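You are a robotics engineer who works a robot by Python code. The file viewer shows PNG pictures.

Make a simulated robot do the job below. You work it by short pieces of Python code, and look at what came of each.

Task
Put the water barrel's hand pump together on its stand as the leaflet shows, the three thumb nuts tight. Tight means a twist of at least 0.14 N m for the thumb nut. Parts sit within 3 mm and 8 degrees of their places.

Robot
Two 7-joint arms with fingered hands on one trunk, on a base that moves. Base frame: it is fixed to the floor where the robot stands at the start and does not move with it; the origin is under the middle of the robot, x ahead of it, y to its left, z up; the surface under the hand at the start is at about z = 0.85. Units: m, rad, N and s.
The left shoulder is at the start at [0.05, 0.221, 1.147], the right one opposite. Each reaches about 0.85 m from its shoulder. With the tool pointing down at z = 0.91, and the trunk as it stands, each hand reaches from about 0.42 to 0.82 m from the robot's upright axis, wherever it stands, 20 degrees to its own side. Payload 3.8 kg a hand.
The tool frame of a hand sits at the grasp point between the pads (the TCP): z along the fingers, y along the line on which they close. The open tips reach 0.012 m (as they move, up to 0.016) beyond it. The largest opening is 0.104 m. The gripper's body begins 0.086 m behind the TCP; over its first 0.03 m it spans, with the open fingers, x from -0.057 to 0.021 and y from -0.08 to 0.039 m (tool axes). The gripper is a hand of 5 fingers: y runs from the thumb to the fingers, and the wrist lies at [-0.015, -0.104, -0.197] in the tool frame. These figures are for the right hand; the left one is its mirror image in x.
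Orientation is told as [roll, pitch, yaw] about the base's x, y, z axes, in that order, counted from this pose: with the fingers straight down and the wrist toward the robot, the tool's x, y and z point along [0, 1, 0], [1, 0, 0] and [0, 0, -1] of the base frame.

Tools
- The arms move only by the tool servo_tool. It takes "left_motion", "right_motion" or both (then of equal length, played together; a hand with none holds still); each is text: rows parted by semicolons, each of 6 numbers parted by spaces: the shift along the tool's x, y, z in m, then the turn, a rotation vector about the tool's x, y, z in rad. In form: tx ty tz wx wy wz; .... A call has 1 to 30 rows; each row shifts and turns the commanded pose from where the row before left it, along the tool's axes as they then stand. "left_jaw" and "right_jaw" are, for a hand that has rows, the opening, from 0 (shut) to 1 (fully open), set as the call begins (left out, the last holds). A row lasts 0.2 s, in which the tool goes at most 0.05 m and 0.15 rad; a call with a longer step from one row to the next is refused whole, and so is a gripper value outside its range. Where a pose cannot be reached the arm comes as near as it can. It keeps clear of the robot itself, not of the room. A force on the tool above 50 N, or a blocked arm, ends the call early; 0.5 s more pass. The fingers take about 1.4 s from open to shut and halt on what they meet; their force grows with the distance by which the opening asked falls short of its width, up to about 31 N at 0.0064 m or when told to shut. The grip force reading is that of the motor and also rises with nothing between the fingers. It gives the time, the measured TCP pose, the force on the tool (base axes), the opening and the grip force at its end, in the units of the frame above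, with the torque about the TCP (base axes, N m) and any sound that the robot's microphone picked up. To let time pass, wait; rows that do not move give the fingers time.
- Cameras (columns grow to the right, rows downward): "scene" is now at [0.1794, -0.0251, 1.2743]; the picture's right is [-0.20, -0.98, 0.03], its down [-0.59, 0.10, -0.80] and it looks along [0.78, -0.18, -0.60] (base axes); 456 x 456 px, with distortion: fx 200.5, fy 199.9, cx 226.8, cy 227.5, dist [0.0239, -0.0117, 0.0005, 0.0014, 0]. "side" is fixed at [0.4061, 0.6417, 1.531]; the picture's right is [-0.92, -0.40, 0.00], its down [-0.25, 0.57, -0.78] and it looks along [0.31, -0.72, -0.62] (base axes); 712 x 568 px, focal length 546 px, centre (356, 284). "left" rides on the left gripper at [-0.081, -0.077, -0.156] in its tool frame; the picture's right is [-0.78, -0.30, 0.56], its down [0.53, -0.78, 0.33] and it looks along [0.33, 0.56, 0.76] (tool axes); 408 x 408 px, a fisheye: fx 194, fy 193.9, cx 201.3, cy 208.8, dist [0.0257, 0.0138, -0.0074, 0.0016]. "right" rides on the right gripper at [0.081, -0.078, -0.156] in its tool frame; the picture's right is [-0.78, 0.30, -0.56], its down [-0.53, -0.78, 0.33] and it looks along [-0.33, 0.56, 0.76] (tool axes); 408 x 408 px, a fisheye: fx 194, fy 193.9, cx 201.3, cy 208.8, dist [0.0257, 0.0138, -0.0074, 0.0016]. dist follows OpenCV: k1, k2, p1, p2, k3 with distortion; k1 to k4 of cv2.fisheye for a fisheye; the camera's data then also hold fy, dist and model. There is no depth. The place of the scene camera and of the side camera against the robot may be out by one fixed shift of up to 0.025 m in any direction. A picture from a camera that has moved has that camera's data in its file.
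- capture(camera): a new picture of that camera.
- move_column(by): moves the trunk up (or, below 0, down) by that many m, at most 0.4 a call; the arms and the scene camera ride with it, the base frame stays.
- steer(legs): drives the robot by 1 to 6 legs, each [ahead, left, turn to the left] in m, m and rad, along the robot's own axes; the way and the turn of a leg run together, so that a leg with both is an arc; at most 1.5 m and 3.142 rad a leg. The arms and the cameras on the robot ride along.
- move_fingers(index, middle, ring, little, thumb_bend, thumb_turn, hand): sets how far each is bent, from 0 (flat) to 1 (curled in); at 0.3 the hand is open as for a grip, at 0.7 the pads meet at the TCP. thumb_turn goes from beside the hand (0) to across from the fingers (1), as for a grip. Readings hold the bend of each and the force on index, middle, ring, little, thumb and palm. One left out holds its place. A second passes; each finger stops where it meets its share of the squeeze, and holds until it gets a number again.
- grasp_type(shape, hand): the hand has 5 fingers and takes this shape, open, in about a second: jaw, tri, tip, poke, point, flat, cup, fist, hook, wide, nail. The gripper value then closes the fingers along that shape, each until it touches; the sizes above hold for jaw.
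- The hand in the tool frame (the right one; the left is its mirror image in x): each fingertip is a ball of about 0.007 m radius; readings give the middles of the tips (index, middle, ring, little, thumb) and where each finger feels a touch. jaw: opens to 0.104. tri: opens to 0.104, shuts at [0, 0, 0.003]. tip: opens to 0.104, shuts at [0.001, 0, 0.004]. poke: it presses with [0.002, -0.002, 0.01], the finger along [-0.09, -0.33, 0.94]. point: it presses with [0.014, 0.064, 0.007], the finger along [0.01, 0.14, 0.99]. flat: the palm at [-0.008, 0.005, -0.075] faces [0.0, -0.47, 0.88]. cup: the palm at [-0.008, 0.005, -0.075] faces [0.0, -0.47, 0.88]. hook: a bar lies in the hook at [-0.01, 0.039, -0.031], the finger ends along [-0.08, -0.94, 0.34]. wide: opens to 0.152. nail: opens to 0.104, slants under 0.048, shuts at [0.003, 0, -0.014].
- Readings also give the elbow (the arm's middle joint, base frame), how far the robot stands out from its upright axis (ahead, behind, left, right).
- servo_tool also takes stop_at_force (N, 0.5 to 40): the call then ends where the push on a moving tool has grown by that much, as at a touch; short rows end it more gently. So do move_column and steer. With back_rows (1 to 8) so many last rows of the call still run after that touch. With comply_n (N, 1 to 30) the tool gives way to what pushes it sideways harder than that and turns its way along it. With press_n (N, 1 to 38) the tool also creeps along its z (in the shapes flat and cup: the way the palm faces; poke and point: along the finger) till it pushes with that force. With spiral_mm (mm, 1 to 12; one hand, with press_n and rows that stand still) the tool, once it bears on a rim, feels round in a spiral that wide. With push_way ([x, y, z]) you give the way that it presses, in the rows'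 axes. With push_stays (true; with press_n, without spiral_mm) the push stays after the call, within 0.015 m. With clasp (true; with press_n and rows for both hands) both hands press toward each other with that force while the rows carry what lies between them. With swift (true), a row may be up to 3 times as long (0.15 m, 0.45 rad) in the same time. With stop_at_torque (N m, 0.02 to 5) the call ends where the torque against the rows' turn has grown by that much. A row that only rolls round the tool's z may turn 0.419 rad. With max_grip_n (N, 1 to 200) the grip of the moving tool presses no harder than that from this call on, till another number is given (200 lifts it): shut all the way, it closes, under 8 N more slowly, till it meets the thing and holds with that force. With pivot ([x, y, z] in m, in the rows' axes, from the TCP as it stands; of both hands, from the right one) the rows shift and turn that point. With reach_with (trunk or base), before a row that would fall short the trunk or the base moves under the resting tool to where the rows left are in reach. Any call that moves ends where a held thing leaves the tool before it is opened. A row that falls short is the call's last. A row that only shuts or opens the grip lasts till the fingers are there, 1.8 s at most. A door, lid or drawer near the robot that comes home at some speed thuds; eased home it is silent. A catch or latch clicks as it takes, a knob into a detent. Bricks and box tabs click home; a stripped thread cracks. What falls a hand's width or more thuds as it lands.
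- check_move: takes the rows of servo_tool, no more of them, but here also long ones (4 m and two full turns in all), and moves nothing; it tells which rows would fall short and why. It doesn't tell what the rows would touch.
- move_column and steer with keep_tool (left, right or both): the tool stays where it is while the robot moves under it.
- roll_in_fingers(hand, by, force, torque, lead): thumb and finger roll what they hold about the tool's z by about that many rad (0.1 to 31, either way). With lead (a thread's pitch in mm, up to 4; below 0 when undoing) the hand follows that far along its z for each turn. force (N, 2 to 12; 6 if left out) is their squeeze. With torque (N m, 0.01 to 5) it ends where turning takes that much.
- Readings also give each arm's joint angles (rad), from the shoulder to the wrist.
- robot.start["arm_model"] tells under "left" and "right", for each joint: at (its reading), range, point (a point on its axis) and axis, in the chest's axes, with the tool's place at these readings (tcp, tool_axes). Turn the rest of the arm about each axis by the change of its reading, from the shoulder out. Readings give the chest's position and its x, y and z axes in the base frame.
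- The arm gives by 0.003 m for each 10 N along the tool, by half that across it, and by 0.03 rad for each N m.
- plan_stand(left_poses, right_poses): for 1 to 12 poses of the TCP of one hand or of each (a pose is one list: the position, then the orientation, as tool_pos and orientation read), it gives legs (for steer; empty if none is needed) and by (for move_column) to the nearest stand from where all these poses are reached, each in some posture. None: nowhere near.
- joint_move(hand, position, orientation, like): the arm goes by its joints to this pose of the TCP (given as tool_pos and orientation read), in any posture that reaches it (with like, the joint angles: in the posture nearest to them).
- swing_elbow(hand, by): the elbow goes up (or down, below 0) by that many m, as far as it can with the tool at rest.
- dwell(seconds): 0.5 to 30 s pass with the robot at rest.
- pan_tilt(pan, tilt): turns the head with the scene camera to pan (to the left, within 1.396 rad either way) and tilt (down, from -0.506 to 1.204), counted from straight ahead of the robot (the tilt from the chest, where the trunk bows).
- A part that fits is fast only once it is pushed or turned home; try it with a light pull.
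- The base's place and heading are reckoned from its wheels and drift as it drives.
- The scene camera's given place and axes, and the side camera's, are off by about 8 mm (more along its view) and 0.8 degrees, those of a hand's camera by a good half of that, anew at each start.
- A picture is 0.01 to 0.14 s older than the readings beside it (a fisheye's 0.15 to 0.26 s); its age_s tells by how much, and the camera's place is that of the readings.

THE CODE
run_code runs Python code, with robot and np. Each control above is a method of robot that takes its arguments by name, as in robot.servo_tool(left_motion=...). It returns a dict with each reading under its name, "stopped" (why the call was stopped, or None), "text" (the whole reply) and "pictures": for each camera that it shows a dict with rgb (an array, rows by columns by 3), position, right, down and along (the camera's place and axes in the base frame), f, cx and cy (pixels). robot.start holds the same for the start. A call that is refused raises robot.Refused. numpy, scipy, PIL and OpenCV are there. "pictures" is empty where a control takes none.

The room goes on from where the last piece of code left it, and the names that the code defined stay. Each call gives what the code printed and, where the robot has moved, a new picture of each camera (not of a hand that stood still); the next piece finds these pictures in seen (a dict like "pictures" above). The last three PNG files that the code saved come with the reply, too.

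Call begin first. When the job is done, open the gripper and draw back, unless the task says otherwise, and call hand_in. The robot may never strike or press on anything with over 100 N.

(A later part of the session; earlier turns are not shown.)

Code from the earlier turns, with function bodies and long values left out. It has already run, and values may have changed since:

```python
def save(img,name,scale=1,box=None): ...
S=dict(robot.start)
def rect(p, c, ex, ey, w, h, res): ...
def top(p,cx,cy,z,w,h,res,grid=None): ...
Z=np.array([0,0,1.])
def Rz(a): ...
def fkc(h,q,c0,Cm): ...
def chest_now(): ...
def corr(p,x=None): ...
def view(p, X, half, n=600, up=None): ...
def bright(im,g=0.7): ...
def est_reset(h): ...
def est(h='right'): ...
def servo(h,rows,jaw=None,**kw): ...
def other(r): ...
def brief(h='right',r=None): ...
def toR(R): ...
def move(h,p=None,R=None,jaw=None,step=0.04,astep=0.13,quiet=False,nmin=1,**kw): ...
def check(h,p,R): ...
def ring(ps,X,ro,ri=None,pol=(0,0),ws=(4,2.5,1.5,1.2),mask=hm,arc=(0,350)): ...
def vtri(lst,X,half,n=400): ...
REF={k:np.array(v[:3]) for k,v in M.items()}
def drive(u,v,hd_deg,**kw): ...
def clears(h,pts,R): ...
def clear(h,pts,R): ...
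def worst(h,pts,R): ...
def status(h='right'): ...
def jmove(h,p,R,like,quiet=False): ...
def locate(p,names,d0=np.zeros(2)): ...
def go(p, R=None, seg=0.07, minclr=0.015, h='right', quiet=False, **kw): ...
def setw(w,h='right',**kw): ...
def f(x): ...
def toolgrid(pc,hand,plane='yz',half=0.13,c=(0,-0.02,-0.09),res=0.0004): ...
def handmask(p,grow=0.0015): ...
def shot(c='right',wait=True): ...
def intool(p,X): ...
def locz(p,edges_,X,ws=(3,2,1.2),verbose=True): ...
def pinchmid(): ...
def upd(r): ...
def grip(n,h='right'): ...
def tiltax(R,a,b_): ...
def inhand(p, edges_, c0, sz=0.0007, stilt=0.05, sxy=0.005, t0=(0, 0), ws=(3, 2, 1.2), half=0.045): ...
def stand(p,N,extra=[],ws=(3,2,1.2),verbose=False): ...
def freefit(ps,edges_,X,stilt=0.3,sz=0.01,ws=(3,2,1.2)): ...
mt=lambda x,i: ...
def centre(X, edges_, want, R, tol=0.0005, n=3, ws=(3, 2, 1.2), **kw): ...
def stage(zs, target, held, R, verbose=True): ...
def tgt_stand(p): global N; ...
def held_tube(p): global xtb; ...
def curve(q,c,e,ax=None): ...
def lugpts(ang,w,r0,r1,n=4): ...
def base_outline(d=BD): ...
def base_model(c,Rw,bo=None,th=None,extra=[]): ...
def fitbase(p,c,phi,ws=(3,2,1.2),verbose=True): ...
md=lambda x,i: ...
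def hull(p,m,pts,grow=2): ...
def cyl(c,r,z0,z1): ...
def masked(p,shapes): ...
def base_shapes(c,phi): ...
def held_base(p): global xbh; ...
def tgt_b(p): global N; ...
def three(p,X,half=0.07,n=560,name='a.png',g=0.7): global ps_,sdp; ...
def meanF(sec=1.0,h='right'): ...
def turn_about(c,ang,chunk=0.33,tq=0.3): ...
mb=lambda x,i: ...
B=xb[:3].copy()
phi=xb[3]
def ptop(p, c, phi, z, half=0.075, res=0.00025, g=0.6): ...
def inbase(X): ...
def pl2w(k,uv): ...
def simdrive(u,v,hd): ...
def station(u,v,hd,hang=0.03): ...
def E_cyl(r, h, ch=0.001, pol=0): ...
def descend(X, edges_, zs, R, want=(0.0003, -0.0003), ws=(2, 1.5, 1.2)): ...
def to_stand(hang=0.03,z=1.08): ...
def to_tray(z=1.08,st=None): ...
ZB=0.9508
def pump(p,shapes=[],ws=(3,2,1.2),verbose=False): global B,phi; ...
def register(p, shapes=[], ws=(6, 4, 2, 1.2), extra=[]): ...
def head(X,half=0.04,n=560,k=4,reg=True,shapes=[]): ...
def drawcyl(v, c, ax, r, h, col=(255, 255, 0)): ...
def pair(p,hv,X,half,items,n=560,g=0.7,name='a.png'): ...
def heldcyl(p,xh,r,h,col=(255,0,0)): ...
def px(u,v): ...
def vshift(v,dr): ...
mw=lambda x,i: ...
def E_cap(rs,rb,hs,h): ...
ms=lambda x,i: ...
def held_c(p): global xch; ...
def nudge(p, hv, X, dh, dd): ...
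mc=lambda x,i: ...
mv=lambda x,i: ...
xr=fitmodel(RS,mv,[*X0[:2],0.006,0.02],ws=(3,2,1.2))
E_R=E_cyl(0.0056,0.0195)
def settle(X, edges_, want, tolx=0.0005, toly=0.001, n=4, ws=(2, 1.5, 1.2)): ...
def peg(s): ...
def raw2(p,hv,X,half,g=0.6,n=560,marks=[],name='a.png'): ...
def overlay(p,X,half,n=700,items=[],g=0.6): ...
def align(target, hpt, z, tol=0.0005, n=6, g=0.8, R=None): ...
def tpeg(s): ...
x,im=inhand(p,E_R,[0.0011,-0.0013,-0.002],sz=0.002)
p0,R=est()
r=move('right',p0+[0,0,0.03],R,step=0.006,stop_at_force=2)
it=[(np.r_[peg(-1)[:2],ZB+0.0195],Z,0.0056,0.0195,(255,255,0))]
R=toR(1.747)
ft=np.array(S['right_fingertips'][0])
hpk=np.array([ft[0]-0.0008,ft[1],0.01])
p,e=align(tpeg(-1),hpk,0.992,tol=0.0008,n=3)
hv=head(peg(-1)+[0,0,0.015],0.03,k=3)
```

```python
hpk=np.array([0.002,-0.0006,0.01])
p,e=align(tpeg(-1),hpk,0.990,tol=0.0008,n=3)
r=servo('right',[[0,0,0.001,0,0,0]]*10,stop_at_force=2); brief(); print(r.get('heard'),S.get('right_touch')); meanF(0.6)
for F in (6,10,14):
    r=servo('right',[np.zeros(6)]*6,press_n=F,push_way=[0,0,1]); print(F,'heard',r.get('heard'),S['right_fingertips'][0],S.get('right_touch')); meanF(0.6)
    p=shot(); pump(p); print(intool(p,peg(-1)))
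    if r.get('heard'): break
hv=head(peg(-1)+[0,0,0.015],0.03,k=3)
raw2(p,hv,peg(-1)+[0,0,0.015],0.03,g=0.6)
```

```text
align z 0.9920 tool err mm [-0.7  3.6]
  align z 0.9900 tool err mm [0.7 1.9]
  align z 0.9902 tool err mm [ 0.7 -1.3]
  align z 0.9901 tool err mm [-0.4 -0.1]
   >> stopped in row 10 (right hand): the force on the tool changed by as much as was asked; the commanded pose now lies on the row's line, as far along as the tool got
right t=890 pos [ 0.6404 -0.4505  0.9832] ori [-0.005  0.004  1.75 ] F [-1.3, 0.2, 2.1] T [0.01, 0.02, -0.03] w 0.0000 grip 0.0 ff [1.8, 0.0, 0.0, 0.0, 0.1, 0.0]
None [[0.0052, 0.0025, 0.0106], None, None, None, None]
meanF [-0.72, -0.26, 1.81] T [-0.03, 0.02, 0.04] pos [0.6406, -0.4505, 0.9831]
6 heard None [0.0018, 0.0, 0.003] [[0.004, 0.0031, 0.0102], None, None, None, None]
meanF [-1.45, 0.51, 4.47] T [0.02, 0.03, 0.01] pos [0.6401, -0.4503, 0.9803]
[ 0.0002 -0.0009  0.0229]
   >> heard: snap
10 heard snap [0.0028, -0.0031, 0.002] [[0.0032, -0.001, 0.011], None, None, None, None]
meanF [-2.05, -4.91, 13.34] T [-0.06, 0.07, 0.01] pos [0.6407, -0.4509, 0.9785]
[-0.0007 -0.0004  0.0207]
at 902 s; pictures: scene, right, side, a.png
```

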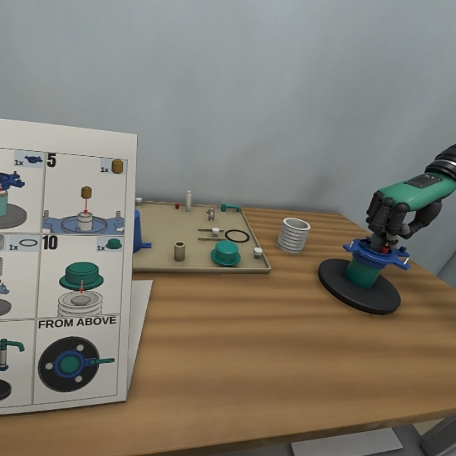

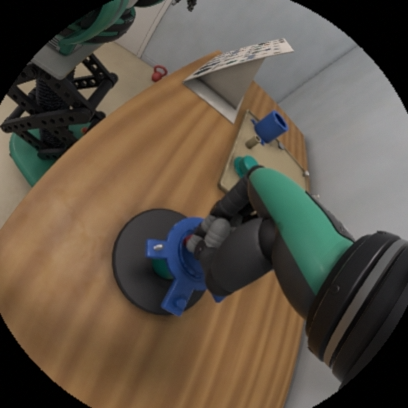

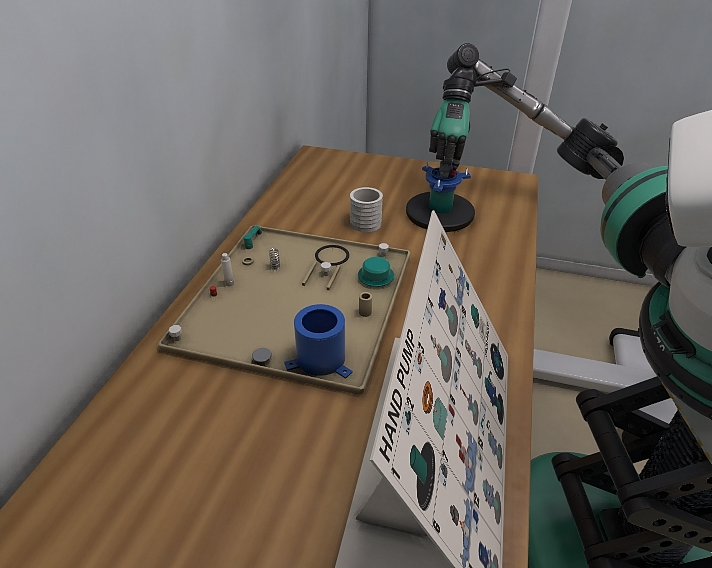

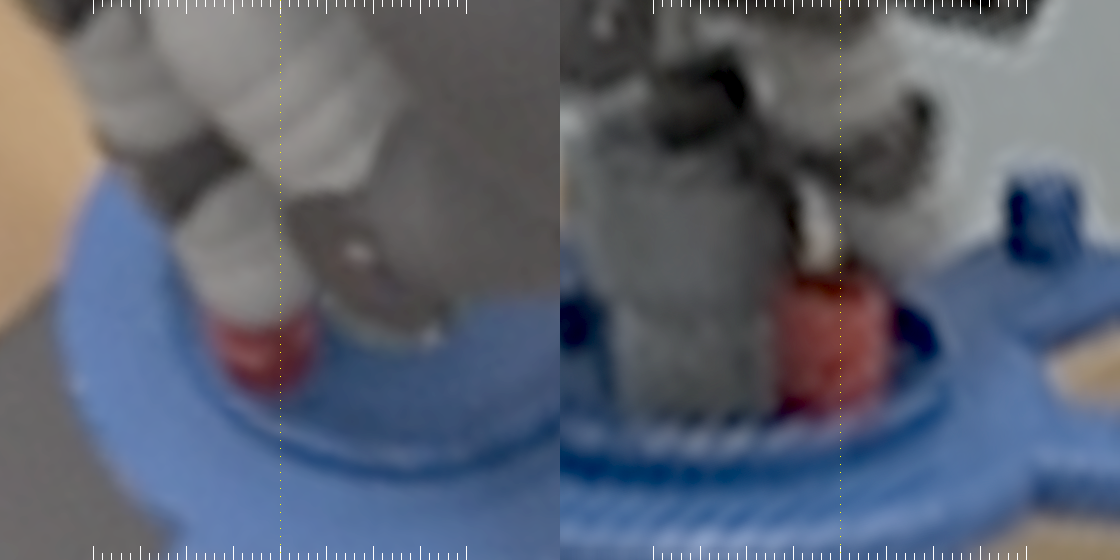

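```python
r=servo('right',[[0,0,-0.002,0,0,0]]*3+[[0,0,-0.006,0,0,0]]*4); brief()
R=toR(1.747)
go(np.r_[peg(-1)[:2]+[0.0,0.03],1.02],R)
upd(robot.grasp_type(shape='tip',hand='right'))
p=shot(); pump(p); print(B,np.degrees(phi))
hv=head(np.r_[B[:2],ZB+0.012],0.04,k=6)
it=[(np.r_[peg(-1)[:2],ZB+0.0195],Z,0.0056,0.0195,(255,255,0)),(peg(1),Z,0.0025,0.0065,(255,255,0))]
pair(p,hv,np.r_[B[:2],ZB+0.012],0.04,it,name='a.png',g=0.6)
raw2(p,hv,np.r_[B[:2],ZB+0.012],0.04,g=0.6,name='b.png')
```

```text
right t=904 pos [ 0.6411 -0.4504  1.0016] ori [-0.005  0.005  1.749] F [0.2, -0.6, 0.1] T [-0.02, 0.0, 0.02] w 0.0000 grip 0.0 ff [0.0, 0.0, 0.0, 0.0, 0.0, 0.0]
at [ 0.6417 -0.4216  1.0202] [0.004 0.004 1.747] clr ('core', 16, 0.134) q [-0.047, 1.646, 0.885, 1.384, 2.231, -1.929, -1.143]
[ 0.6604 -0.4472  0.9508] 279.7096443141171
at 915 s; pictures: scene, right, side, a.png, b.png
```

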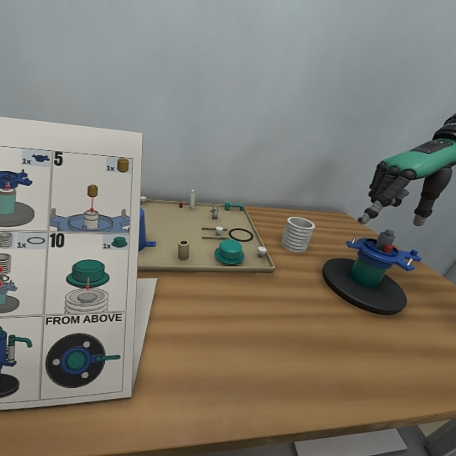

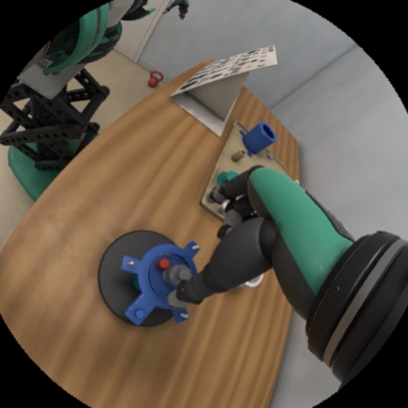

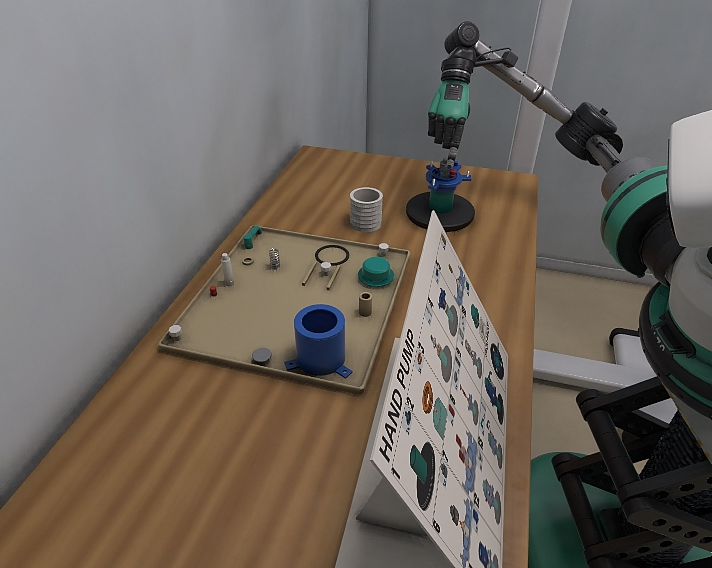

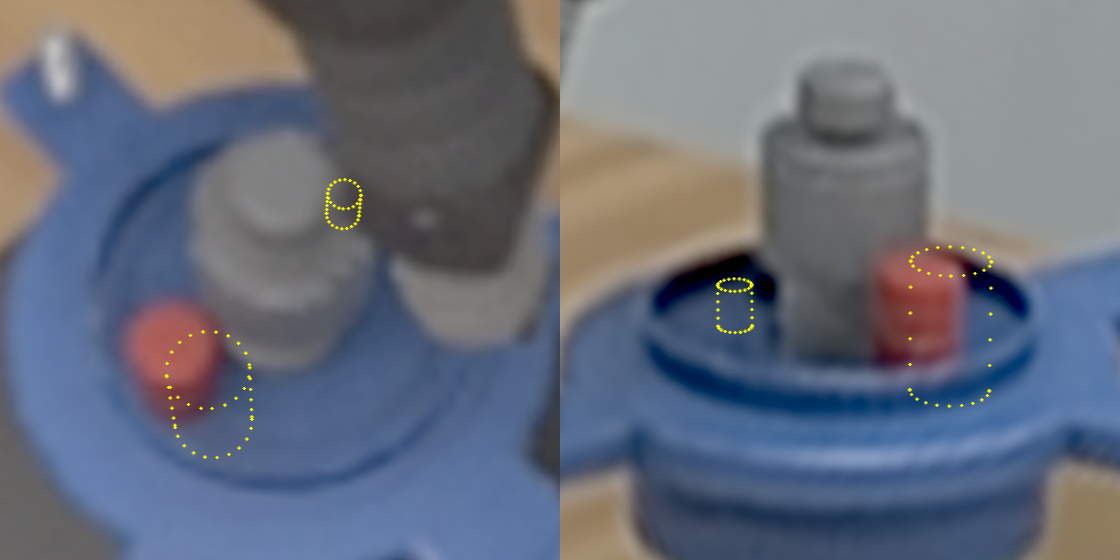

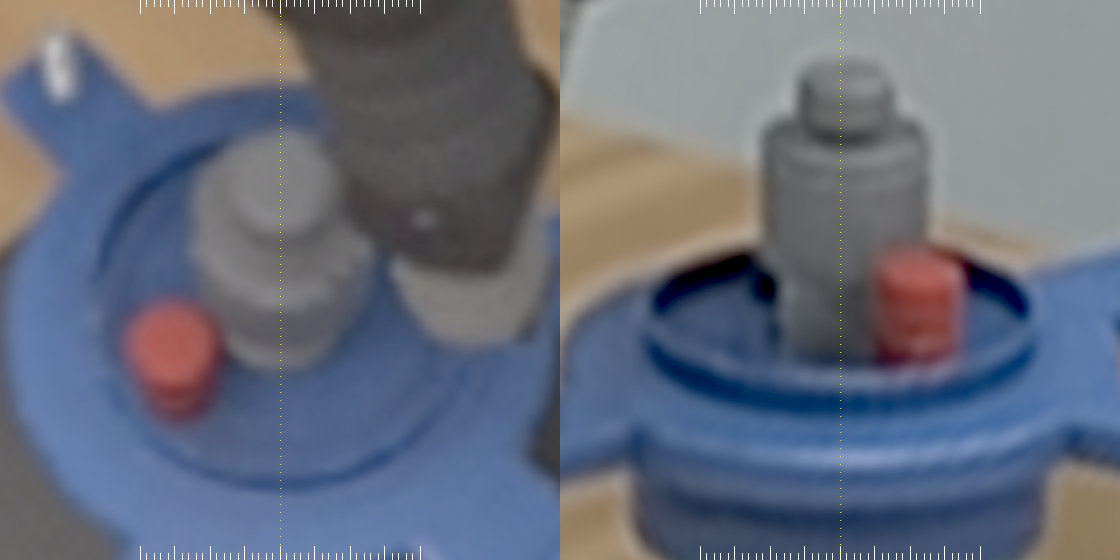

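```python
def refit(p,deg,shapes=[]):
    global phi
    phi=np.radians(deg); pump(p,shapes,ws=(5,3,2,1.2),verbose=True); print('B',B,'phi',np.degrees(phi)%360)
def showbase(p,name='a.png',half=0.08,items=[]):
    save(overlay(p,np.r_[B[:2],ZB],half,700,items),name)
refit(p,259); showbase(p,'b.png')
R=toR(1.4)
setw(0.04)
want=np.array([0.001,-0.0015,0.0])
go(np.r_[(B-R@want)[:2],1.008],R)
def tB(p): pump(p); return np.r_[B[:2],ZB]
p,e=align(tB,want,1.0,tol=0.0008,n=2)
r=move('right',np.r_[est()[0][:2],0.984],R,step=0.005,stop_at_force=2)
p,e=align(tB,want,0.984,tol=0.0008,n=3)
three(p,np.r_[B[:2],0.975],0.05)
```

```text
fit [ 0.6608 -0.4472  4.5536] n 61 med 0.38
B [ 0.6608 -0.4472  0.9508] phi 260.9032272205476
at [ 0.6621 -0.4468  1.006 ] [ 0.004 -0.007  1.4  ] clr ('table', 6, 0.111) q [0.016, 1.524, 0.915, 1.421, 2.035, -1.838, -0.911]
  align z 1.0062 tool err mm [0.3 0.4]
right t=920 pos [ 0.6619 -0.4465  0.9845] ori [-0.     0.001  1.402] F [0.1, 0.6, 0.9] T [-0.02, -0.02, -0.02] w 0.0410 grip 0.0 ff [0.0, 0.0, 0.0, 0.0, 0.1, 0.0]
  align z 0.9847 tool err mm [ 0.9 -1.4]
  align z 0.9841 tool err mm [-1.2  0.5]
  align z 0.9843 tool err mm [ 0.5 -0.6]
  align z 0.9842 tool err mm [ 0.6 -0.1]
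at 925 s; pictures: scene, right, side, b.png, a.png
```

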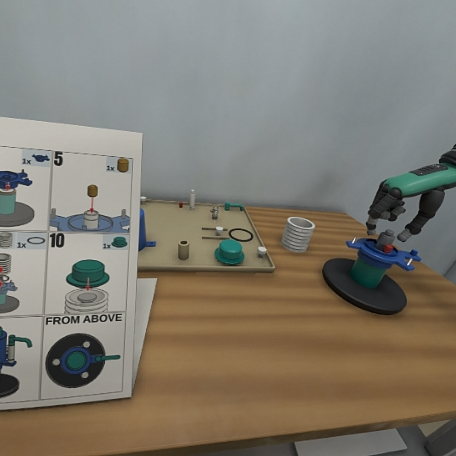

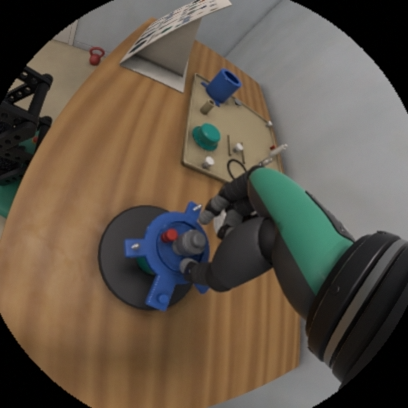

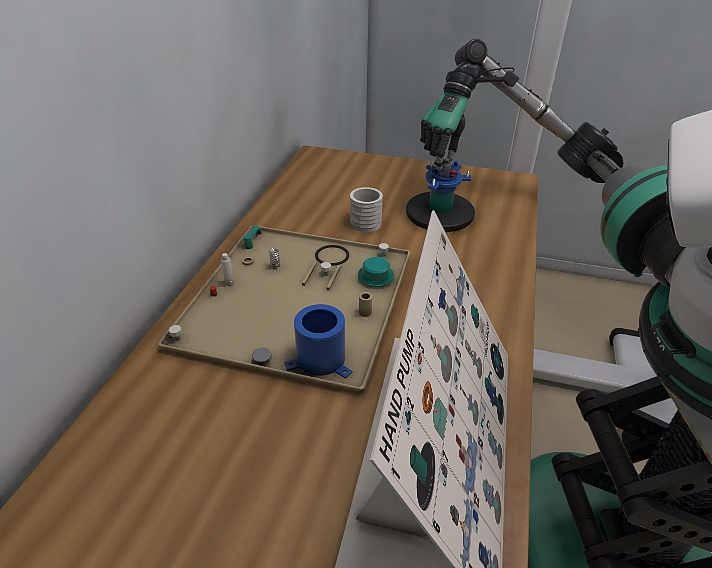

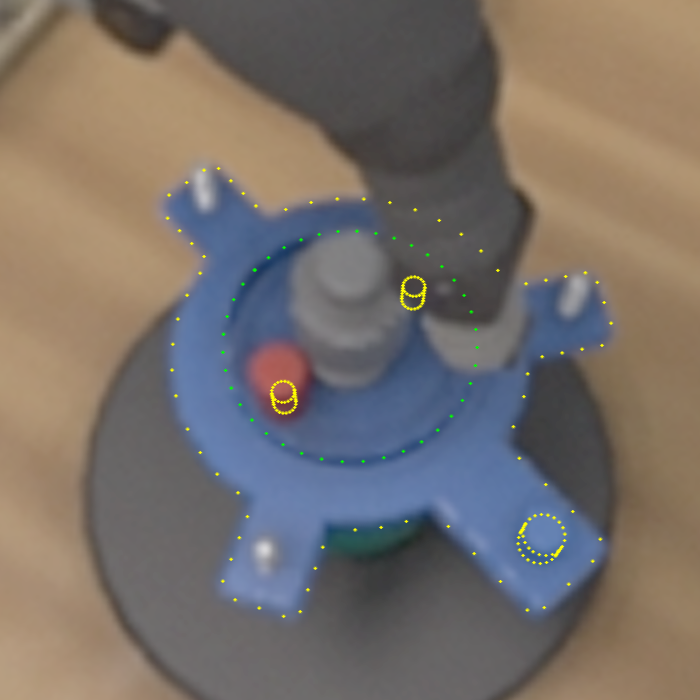

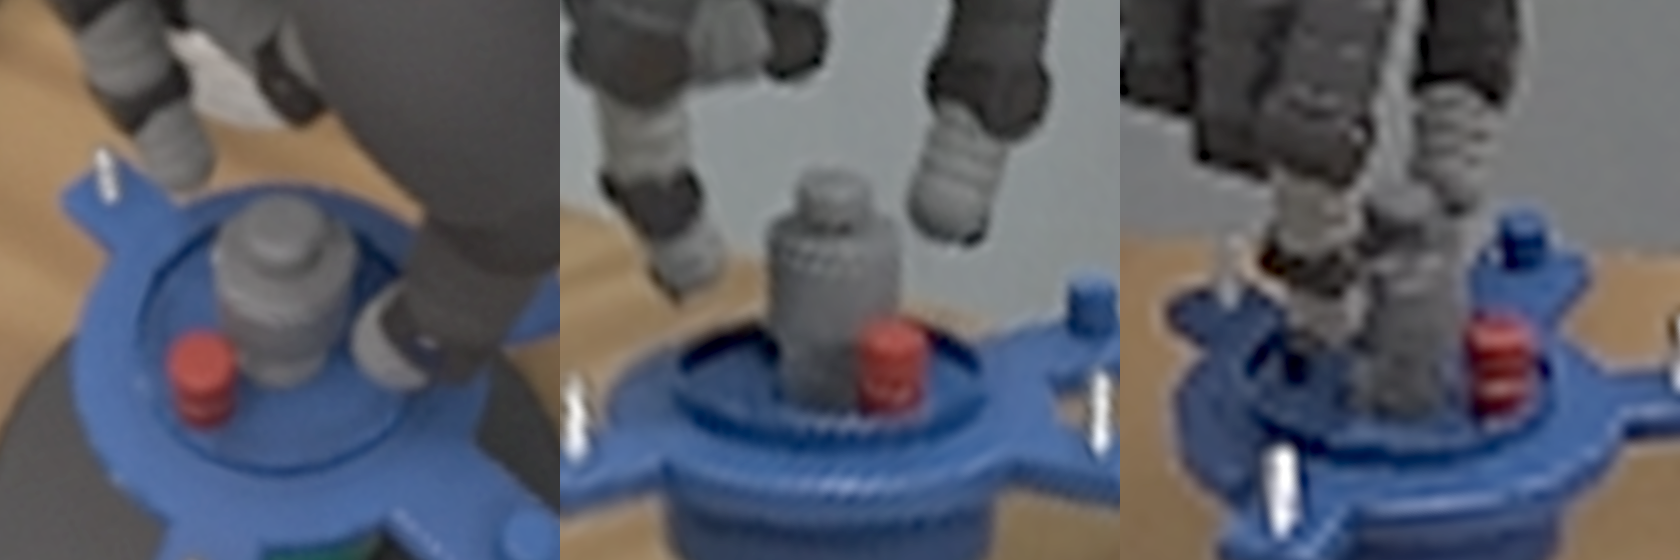

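```python
setw(0.03)
ph0=phi
r=other(robot.roll_in_fingers(hand='right',by=0.6,force=4,torque=0.06))
print([l for l in r['text'].split('\n') if not l.startswith('left')])
p=shot(); 
def scanphi(p,shapes=[],rng=np.arange(0,360,8)):
    # coarse angle by the blue of the arms seen from above
    q=corr(p); out=[]
    for d in rng:
        sc=0
        for a,r1 in[(0,0.047),(0,0.055),(0,0.066),(60,0.045),(60,0.058),(180,0.045),(180,0.058),(300,0.045),(300,0.058)]:
            for dy in(-0.005,0.005):
                X=np.r_[B[:2],ZB]+Rz(np.radians(d+a))@[r1,dy,0]
                c=rect(q,X,[1,0,0],[0,1,0],0.002,0.002,0.001).reshape(-1,3).mean(0)
                sc+=np.clip((c[2]-c[0])/30,-1,1)
        out.append(sc)
    return rng[int(np.argmax(out))]
d=scanphi(p); print(d); refit(p,d); showbase(p,'b.png'); print(np.degrees(phi-ph0))
```

```text
>> fingers rolled: 0.559 | strokes: 2
['time_s: 933.7', 'right_tool_pos: [0.6625, -0.4479, 0.9852]', 'right_orientation: [-0.001, 0.002, 1.404]', 'right_force: [1.1, 0.9, 0.0]', 'right_mean force: [0.25, -0.23, -0.04]', 'right_torque: [0.02, 0.0, 0.01]', 'right_width: 0.0256', 'right_finger_force: 0.1', 'right_shape: tip', 'right_bend: [0.6, 0.92, 0.94, 0.95, 0.63, 1.0]', 'right_finger forces: [0.0, 0.0, 0.0, 0.0, 0.0, 0.0]', 'right_fingertips: [[0.0069, 0.0187, 0.0048], [-0.0083, -0.0029, -0.0448], [-0.0251, -0.0065, -0.0543], [-0.0368, -0.0072, -0.0604], [-0.0079, -0.0208, 0.0026]]', 'right_joint angles: [0.014, 1.475, 0.897, 1.464, 1.998, -1.82, -0.922]', 'right_elbow: [0.3852, -0.5856, 1.0052]', 'trunk travel left (down, up): [-0.112, 0.344]', 'robot x, y, heading: [0.0595, -0.1698, 0.444]', 'stands out: [0.488, 0.369, 0.68, 0.654]', 'chest position: [0.1142, -0.1452, 1.0293]', 'chest axes: [[0.8607, 0.4083, -0.304], [-0.4286, 0.9035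, 0.0], [0.2746, 0.1303, 0.9527]]', 'head pan, tilt: [-0.436, 0.194]', 'fingers rolled: 0.559', 'strokes: 2']
240
fit [ 0.6588 -0.4501  4.2007] n 44 med 0.24
B [ 0.6588 -0.4501  0.9508] phi 240.68218952020158
-19.865427947826714
at 934 s; pictures: scene, right, side, b.png
```

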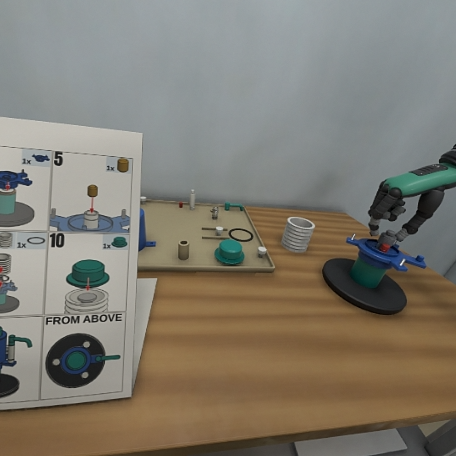

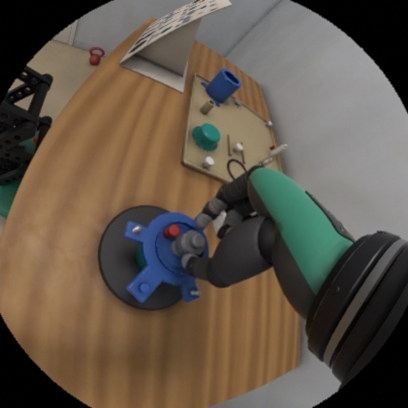

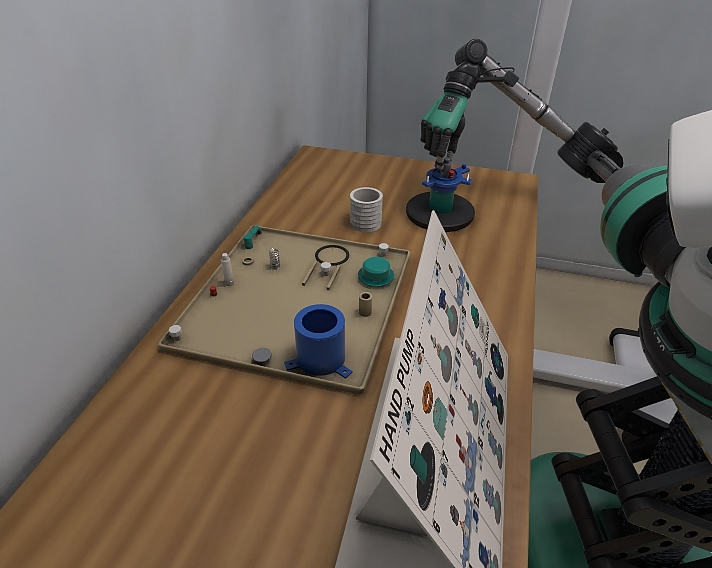

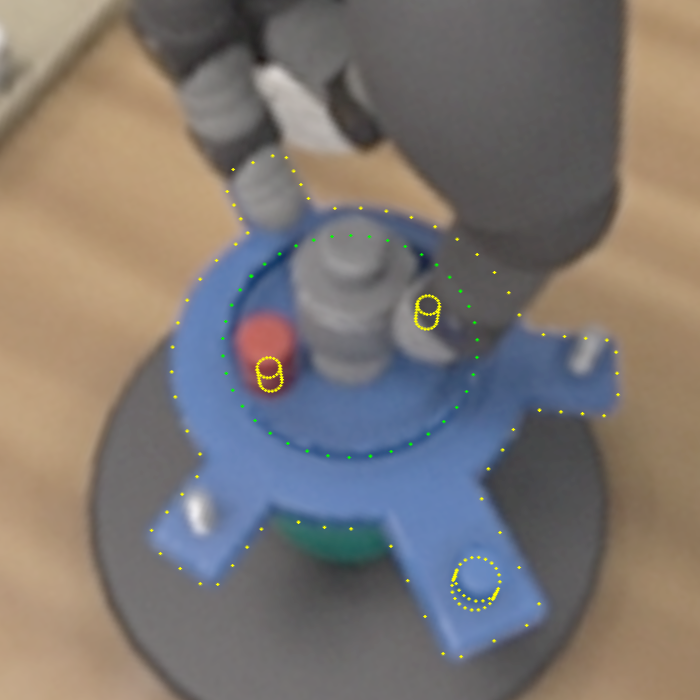

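```python
print(intool(p,B))
for k in range(2):
    ph0=phi
    r=other(robot.roll_in_fingers(hand='right',by=1.9,force=4,torque=0.06)); brief()
    p=shot(); d=scanphi(p); refit(p,d); print(np.degrees(phi-ph0),intool(p,B))
    if np.linalg.norm(intool(p,B)[:2]-[0.001,-0.0015])>0.004: break
showbase(p,'b.png')
three(p,np.r_[B[:2],0.955],0.07)
```

```text
[ 0.0025 -0.0029  0.0338]
   >> fingers rolled: 1.885 | strokes: 5
right t=947 pos [ 0.6625 -0.4479  0.9852] ori [-0.001  0.002  1.404] F [0.5, 0.4, 0.3] T [0.03, 0.03, 0.01] w 0.0248 grip 0.0 ff [0.0, 0.0, 0.0, 0.0, 0.1, 0.0]
fit [ 0.6596 -0.4508  3.2524] n 46 med 0.20
B [ 0.6596 -0.4508  0.9508] phi 186.346816721856
-54.33537279834559 [ 0.0016 -0.0034  0.0338]
   >> fingers rolled: 1.902 | strokes: 4
right t=959 pos [ 0.6625 -0.4479  0.9852] ori [-0.001  0.002  1.404] F [0.2, 0.7, -0.6] T [0.01, 0.03, -0.02] w 0.0229 grip 0.0 ff [0.0, 0.0, 0.1, 0.0, 0.0, 0.0]
fit [ 0.6602 -0.45    1.1975] n 44 med 0.15
B [ 0.6602 -0.45    0.9508] phi 68.61343100418934
-117.73338571766665 [ 0.0011 -0.0026  0.0338]
at 959 s; pictures: scene, side, b.png, a.png
```

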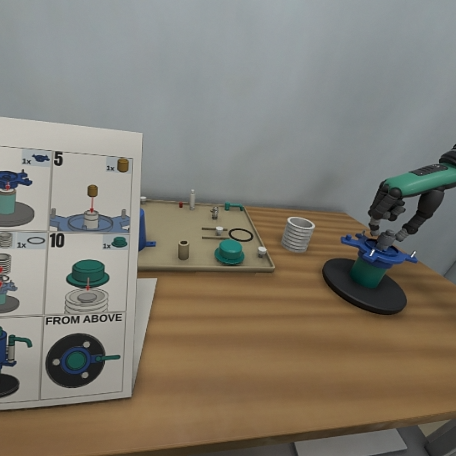

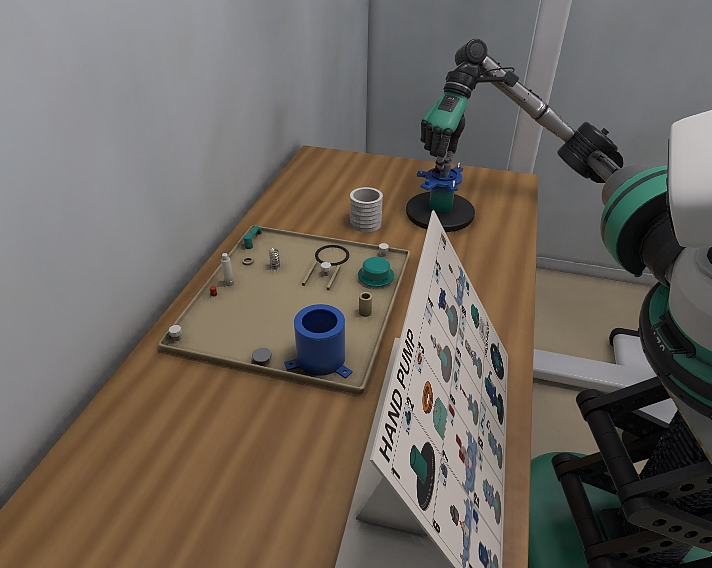

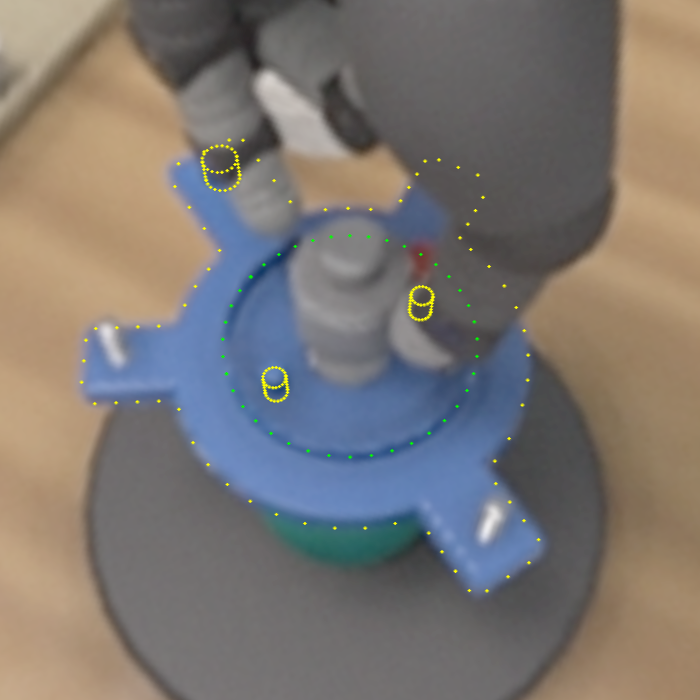

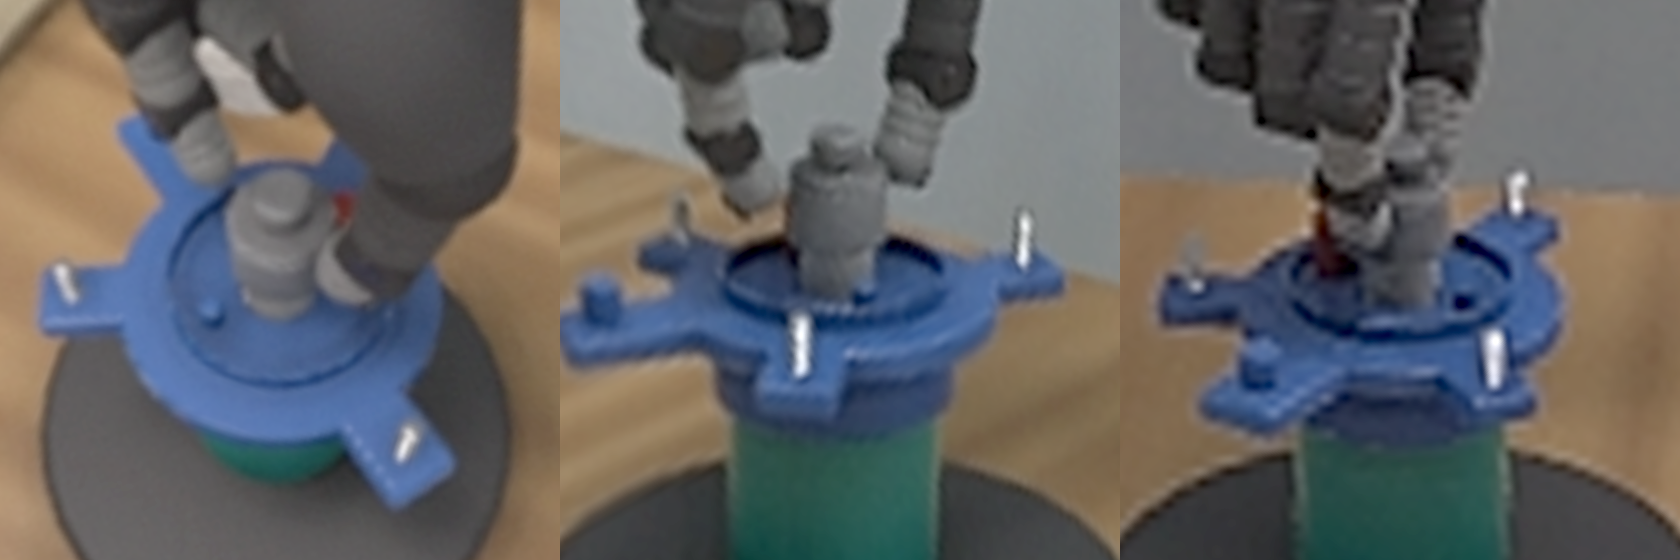

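```python
setw(0.04)
p0,R=est(); r=move('right',p0+[0,0,0.035],R,step=0.007,stop_at_force=2)
p=shot(); pump(p); print(B,np.degrees(phi))
to_tray()
setw(0.022)
R=toR(0.72)
go([0.93,0.0,1.0],R)
p=shot(); print(REF); print(xr)
save(top(corr(p),0.94,0.0,0.875,0.2,0.16,0.00025,grid=0.02),'a.png')
```

```text
right t=962 pos [ 0.6619 -0.4471  1.0195] ori [0.    0.002 1.404] F [0.4, -1.4, -0.1] T [-0.03, -0.01, -0.02] w 0.0387 grip 0.2 ff [0.1, 0.0, 0.1, 0.0, 0.0, 0.0]
[ 0.6605 -0.4498  0.9508] 68.7323982030757
sim ('pump', 6, 0.075) tcp ends [ 0.7436 -0.0698  1.0774] nearest pump 0.129
base [ 0.0425 -0.1888] 39.700342129528394 None [0.577, 0.382, 0.68, 0.56]
right q [0.012, 1.85, 0.855, 1.592, 1.77, -1.456, 0.178] elbow uv [ 0.476 -0.477] z 1.106 clr ('pump', 6, 0.075) chest z 1.0263
at [0.9298 0.0001 1.0002] [-0.001 -0.001  0.722] clr ('wall', 19, 0.029) q [-0.684, 2.368, 0.906, 0.59, 2.089, -1.131, -0.164]
{'gasket': array([0.9413, 0.0929, 0.8688]), 'tubetop': array([ 0.6809, -0.0514,  0.9485]), 'flange': array([ 0.6809, -0.0513,  0.9187]), 'baseplate': array([0.8513, 0.016 , 0.8842]), 'housing': array([0.7022, 0.08  , 0.9436]), 'bellows': array([ 0.9095, -0.18  ,  0.9303]), 'red1': array([0.9613, 0.0194, 0.8708]), 'red2': array([ 0.7464, -0.0516,  0.8721]), 'gold': array([ 0.8657, -0.083 ,  0.8647]), 'oring': array([ 0.8126, -0.1882,  0.859 ]), 'disc': array([0.7899, 0.1264, 0.8672]), 'neck': array([ 0.6587, -0.4511,  0.9361]), 'spring': array([ 0.9008, -0.1061,  0.897 ])}
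[ 0.7465 -0.0489  0.0056  0.0194]
at 976 s; pictures: scene, right, left, side, a.png
```

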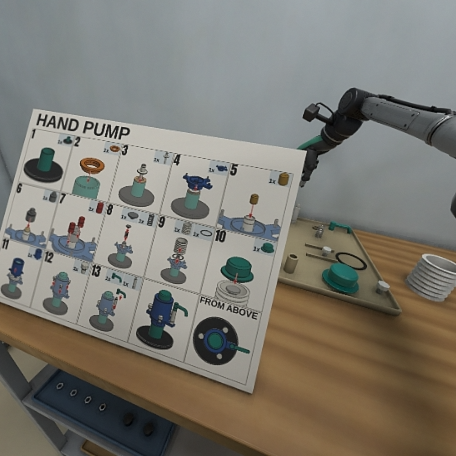

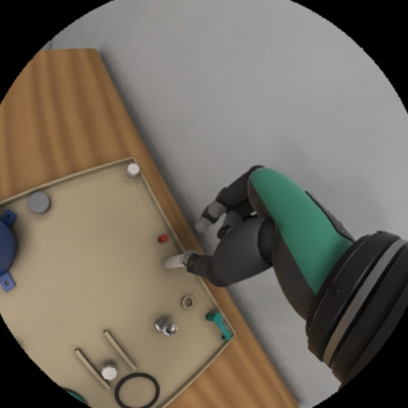

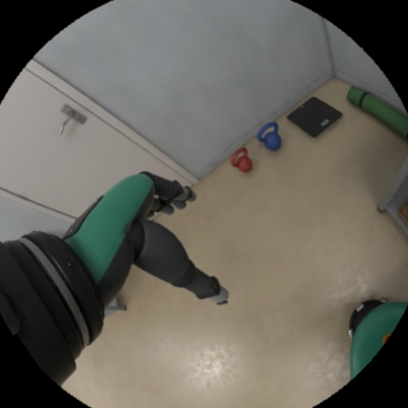

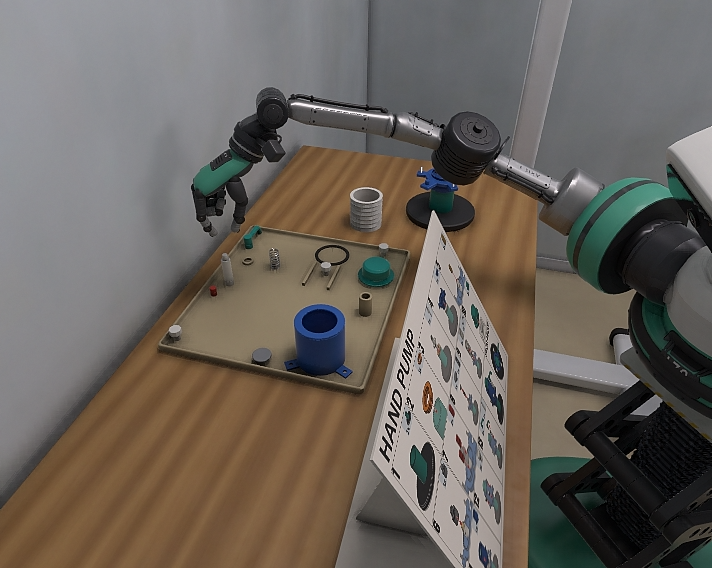

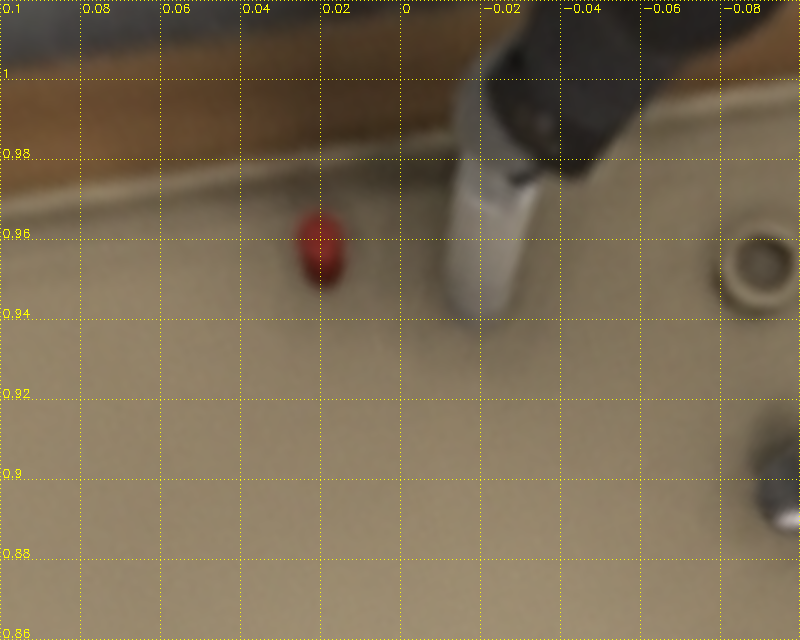

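```python
X,m=locz(p,E_R,np.array([0.9605,0.020,0.8765])); Xr=X.copy()
R=toR(0.65); want=np.array([0.0011,-0.0013,0])
tg=np.r_[(Xr-R@want)[:2],0.95]
print(check('right',tg,R)); print(check('right',np.r_[tg[:2],0.875],R))
r=move('right',tg,R,step=0.01,stop_at_force=3)
print(worst('right',*fkc('right',S['right_joint angles'],*chest_now())), S['right_joint angles'])
p=shot(); X,m=locz(p,E_R,Xr); print(intool(p,X))
sdp=shot('side',False)
save(bright(np.hstack([view(p,[0.955,0,0.9],0.09,700)['rgb'],view(sdp,[0.96,0,0.97],0.14,700)['rgb']])),'a.png')
```

```text
fit [0.9613 0.02  ] n 26 med 0.16
right hand would fall short: row 2 (row 2: joint 2 at its end (1 is at the shoulder); short by 0.024 m and 0.035 rad; no clear posture reaches the last pose from here; it does with the base 0.1 m ahead and 0.0 to the left; it does with the tool turned by [0.314, -0.419, 0.0] rad about the base axes; with reach_with the robot looks for a place from which the rows are in reach)
every row is in reach
   >> right hand out of reach, approached as far as the arm can: row 5 (row 5: joint 2 at its end (1 is at the shoulder); short by 0.007 m and 0.0 rad)
right t=978 pos [0.95   0.0116 0.9689] ori [-0.001  0.002  0.672] F [0.2, -0.2, 0.1] T [0.01, 0.0, -0.03] w 0.0225 grip 0.0 ff [0.1, 0.1, 0.0, 0.0, 0.0, 0.1]
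('wall', 19, 0.006) [-0.913, 2.553, 0.974, 0.183, 2.189, -1.161, -0.288]
fit [0.962 0.019] n 26 med 0.11
[-0.0019  0.0139  0.0928]
at 978 s; pictures: scene, right, side, a.png
```

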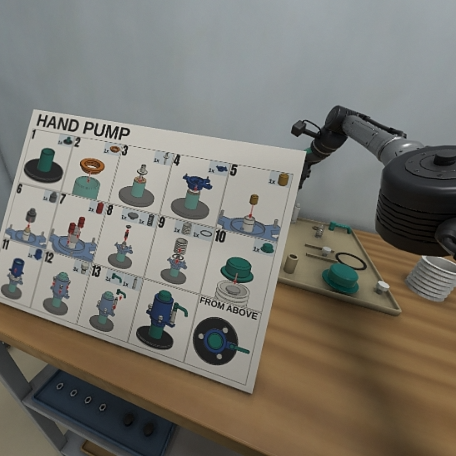

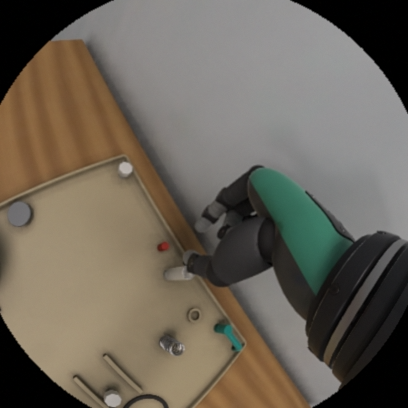

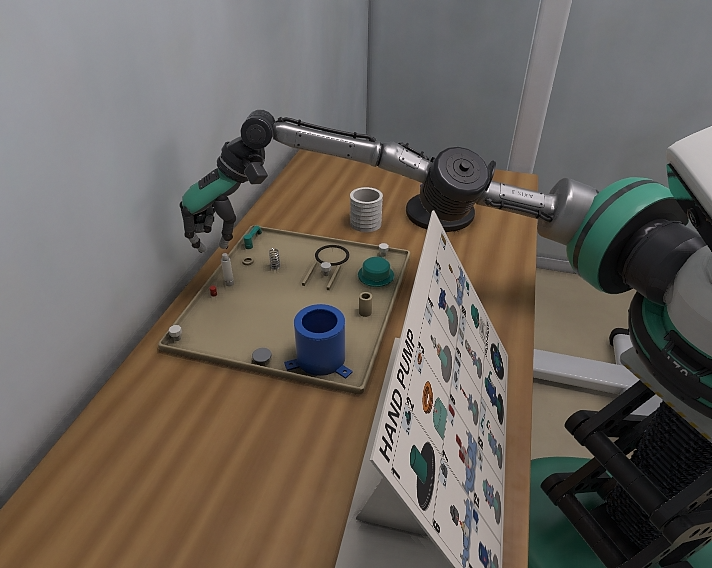

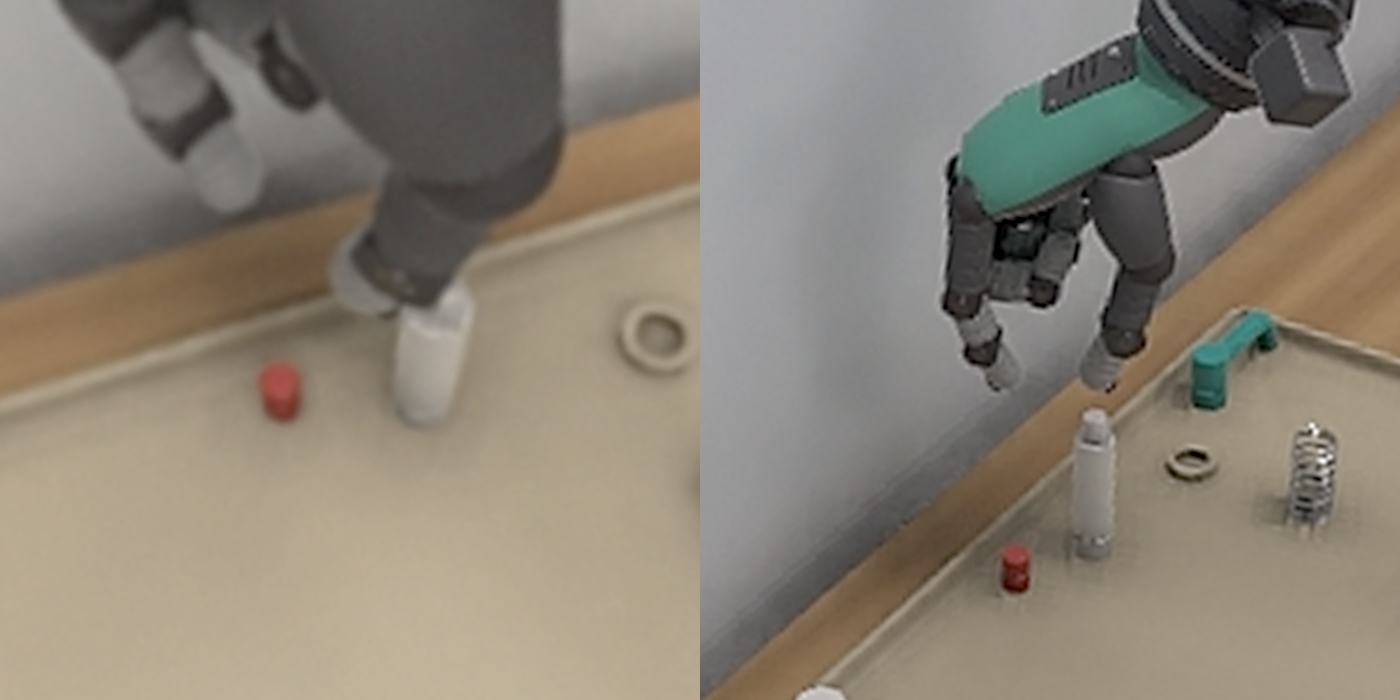

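```python
est_reset('right')
r=move('right',[0.92,-0.01,1.0],toR(0.7),step=0.015)
go([0.86,-0.04,1.03],0.7)
station(0.052,-0.135,45)
for z in(0.97,0.95,0.92,0.875): print(z,check('right',np.r_[tg[:2],z],toR(0.68)))
```

```text
right t=980 pos [ 0.9184 -0.0108  0.9998] ori [ 0.001 -0.003  0.703] F [0.2, -0.1, -0.6] T [0.01, -0.01, 0.0] w 0.0225 grip 0.0 ff [0.0, 0.0, 0.0, 0.1, 0.0, 0.1]
at [ 0.86   -0.0395  1.0296] [-0.003  0.004  0.696] clr ('wall', 19, 0.07) q [-0.304, 2.096, 0.787, 1.176, 1.833, -1.185, 0.152]
sim ('wall', 19, 0.091) tcp ends [0.8464 0.0893 1.0282] nearest pump 0.457
base [ 0.0526 -0.1384] 45.37262430132355 None [0.674, 0.367, 0.68, 0.559]
right q [-0.305, 2.096, 0.789, 1.173, 1.834, -1.187, 0.148] elbow uv [ 0.53  -0.315] z 1.138 clr ('wall', 19, 0.098) chest z 1.0274
0.97 every row is in reach
0.95 every row is in reach
0.92 every row is in reach
0.875 every row is in reach
at 983 s; pictures: scene, right, left, side
```

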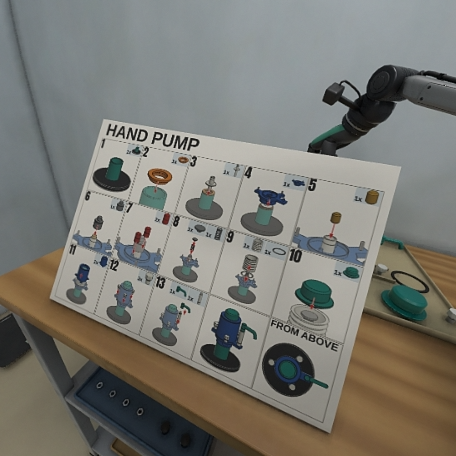

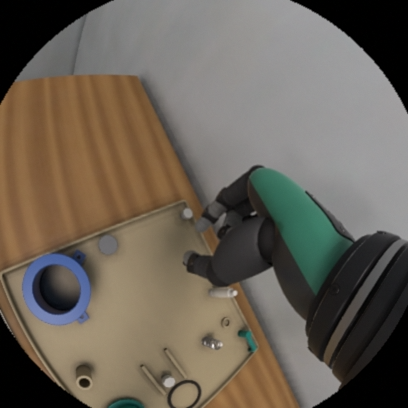

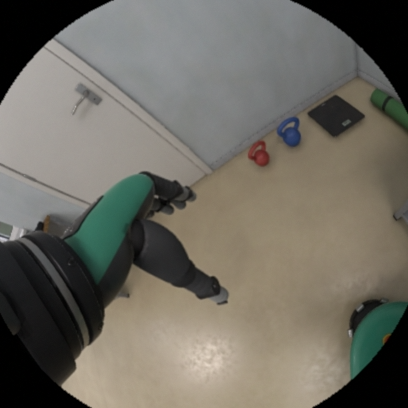

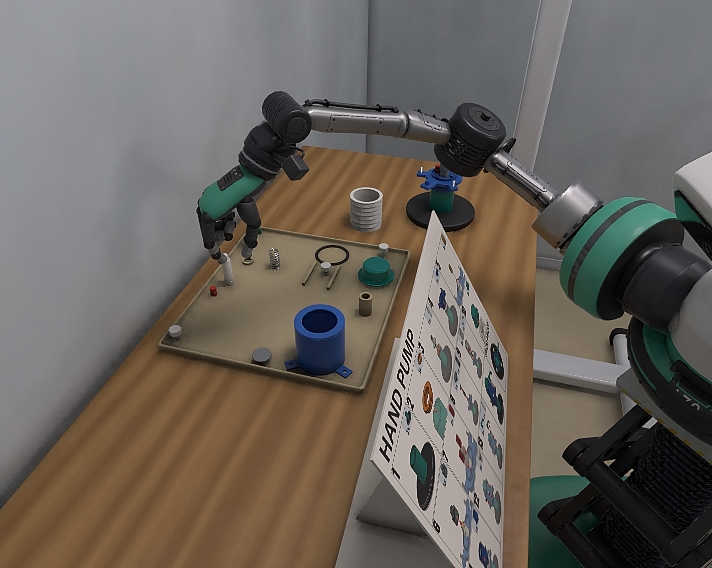

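```python
R=toR(0.66)
go([0.92,0.025,0.985],R)
p=shot(); X,m=locz(p,E_R,Xr,ws=(6,3,2,1.2)); Xr=X.copy(); DRn=Xr-np.array([0.9613,0.02,0.8765]); print(DRn)
save(top(corr(p),0.94,0.0,0.875,0.2,0.16,0.00025,grid=0.02),'b.png')
tg=np.r_[(Xr-R@want)[:2],0.965]
go(tg,R,minclr=-0.012,stop_at_force=3)
p=shot(); X,m=locz(p,E_R,Xr); print(intool(p,X))
sdp=shot('side',False)
save(bright(np.hstack([view(p,[0.955,0,0.9],0.09,700)['rgb'],view(sdp,[0.96,0,0.97],0.14,700)['rgb']])),'a.png')
```

```text
at [0.9209 0.0251 0.9845] [0.004 0.002 0.664] clr ('wall', 19, 0.033) q [-0.417, 2.047, 0.763, 0.96, 1.866, -1.107, 0.021]
fit [0.9625 0.0203] n 26 med 0.17
[0.0012 0.0003 0.    ]
at [0.9661 0.0169 0.9664] [-0.002  0.001  0.657] clr ('wall', 19, -0.011) q [-0.688, 2.203, 0.86, 0.545, 2.065, -1.101, -0.222]
fit [0.9623 0.0193] n 26 med 0.06
[ 0.0035 -0.0024  0.0899]
at 990 s; pictures: scene, right, side, b.png, a.png
```

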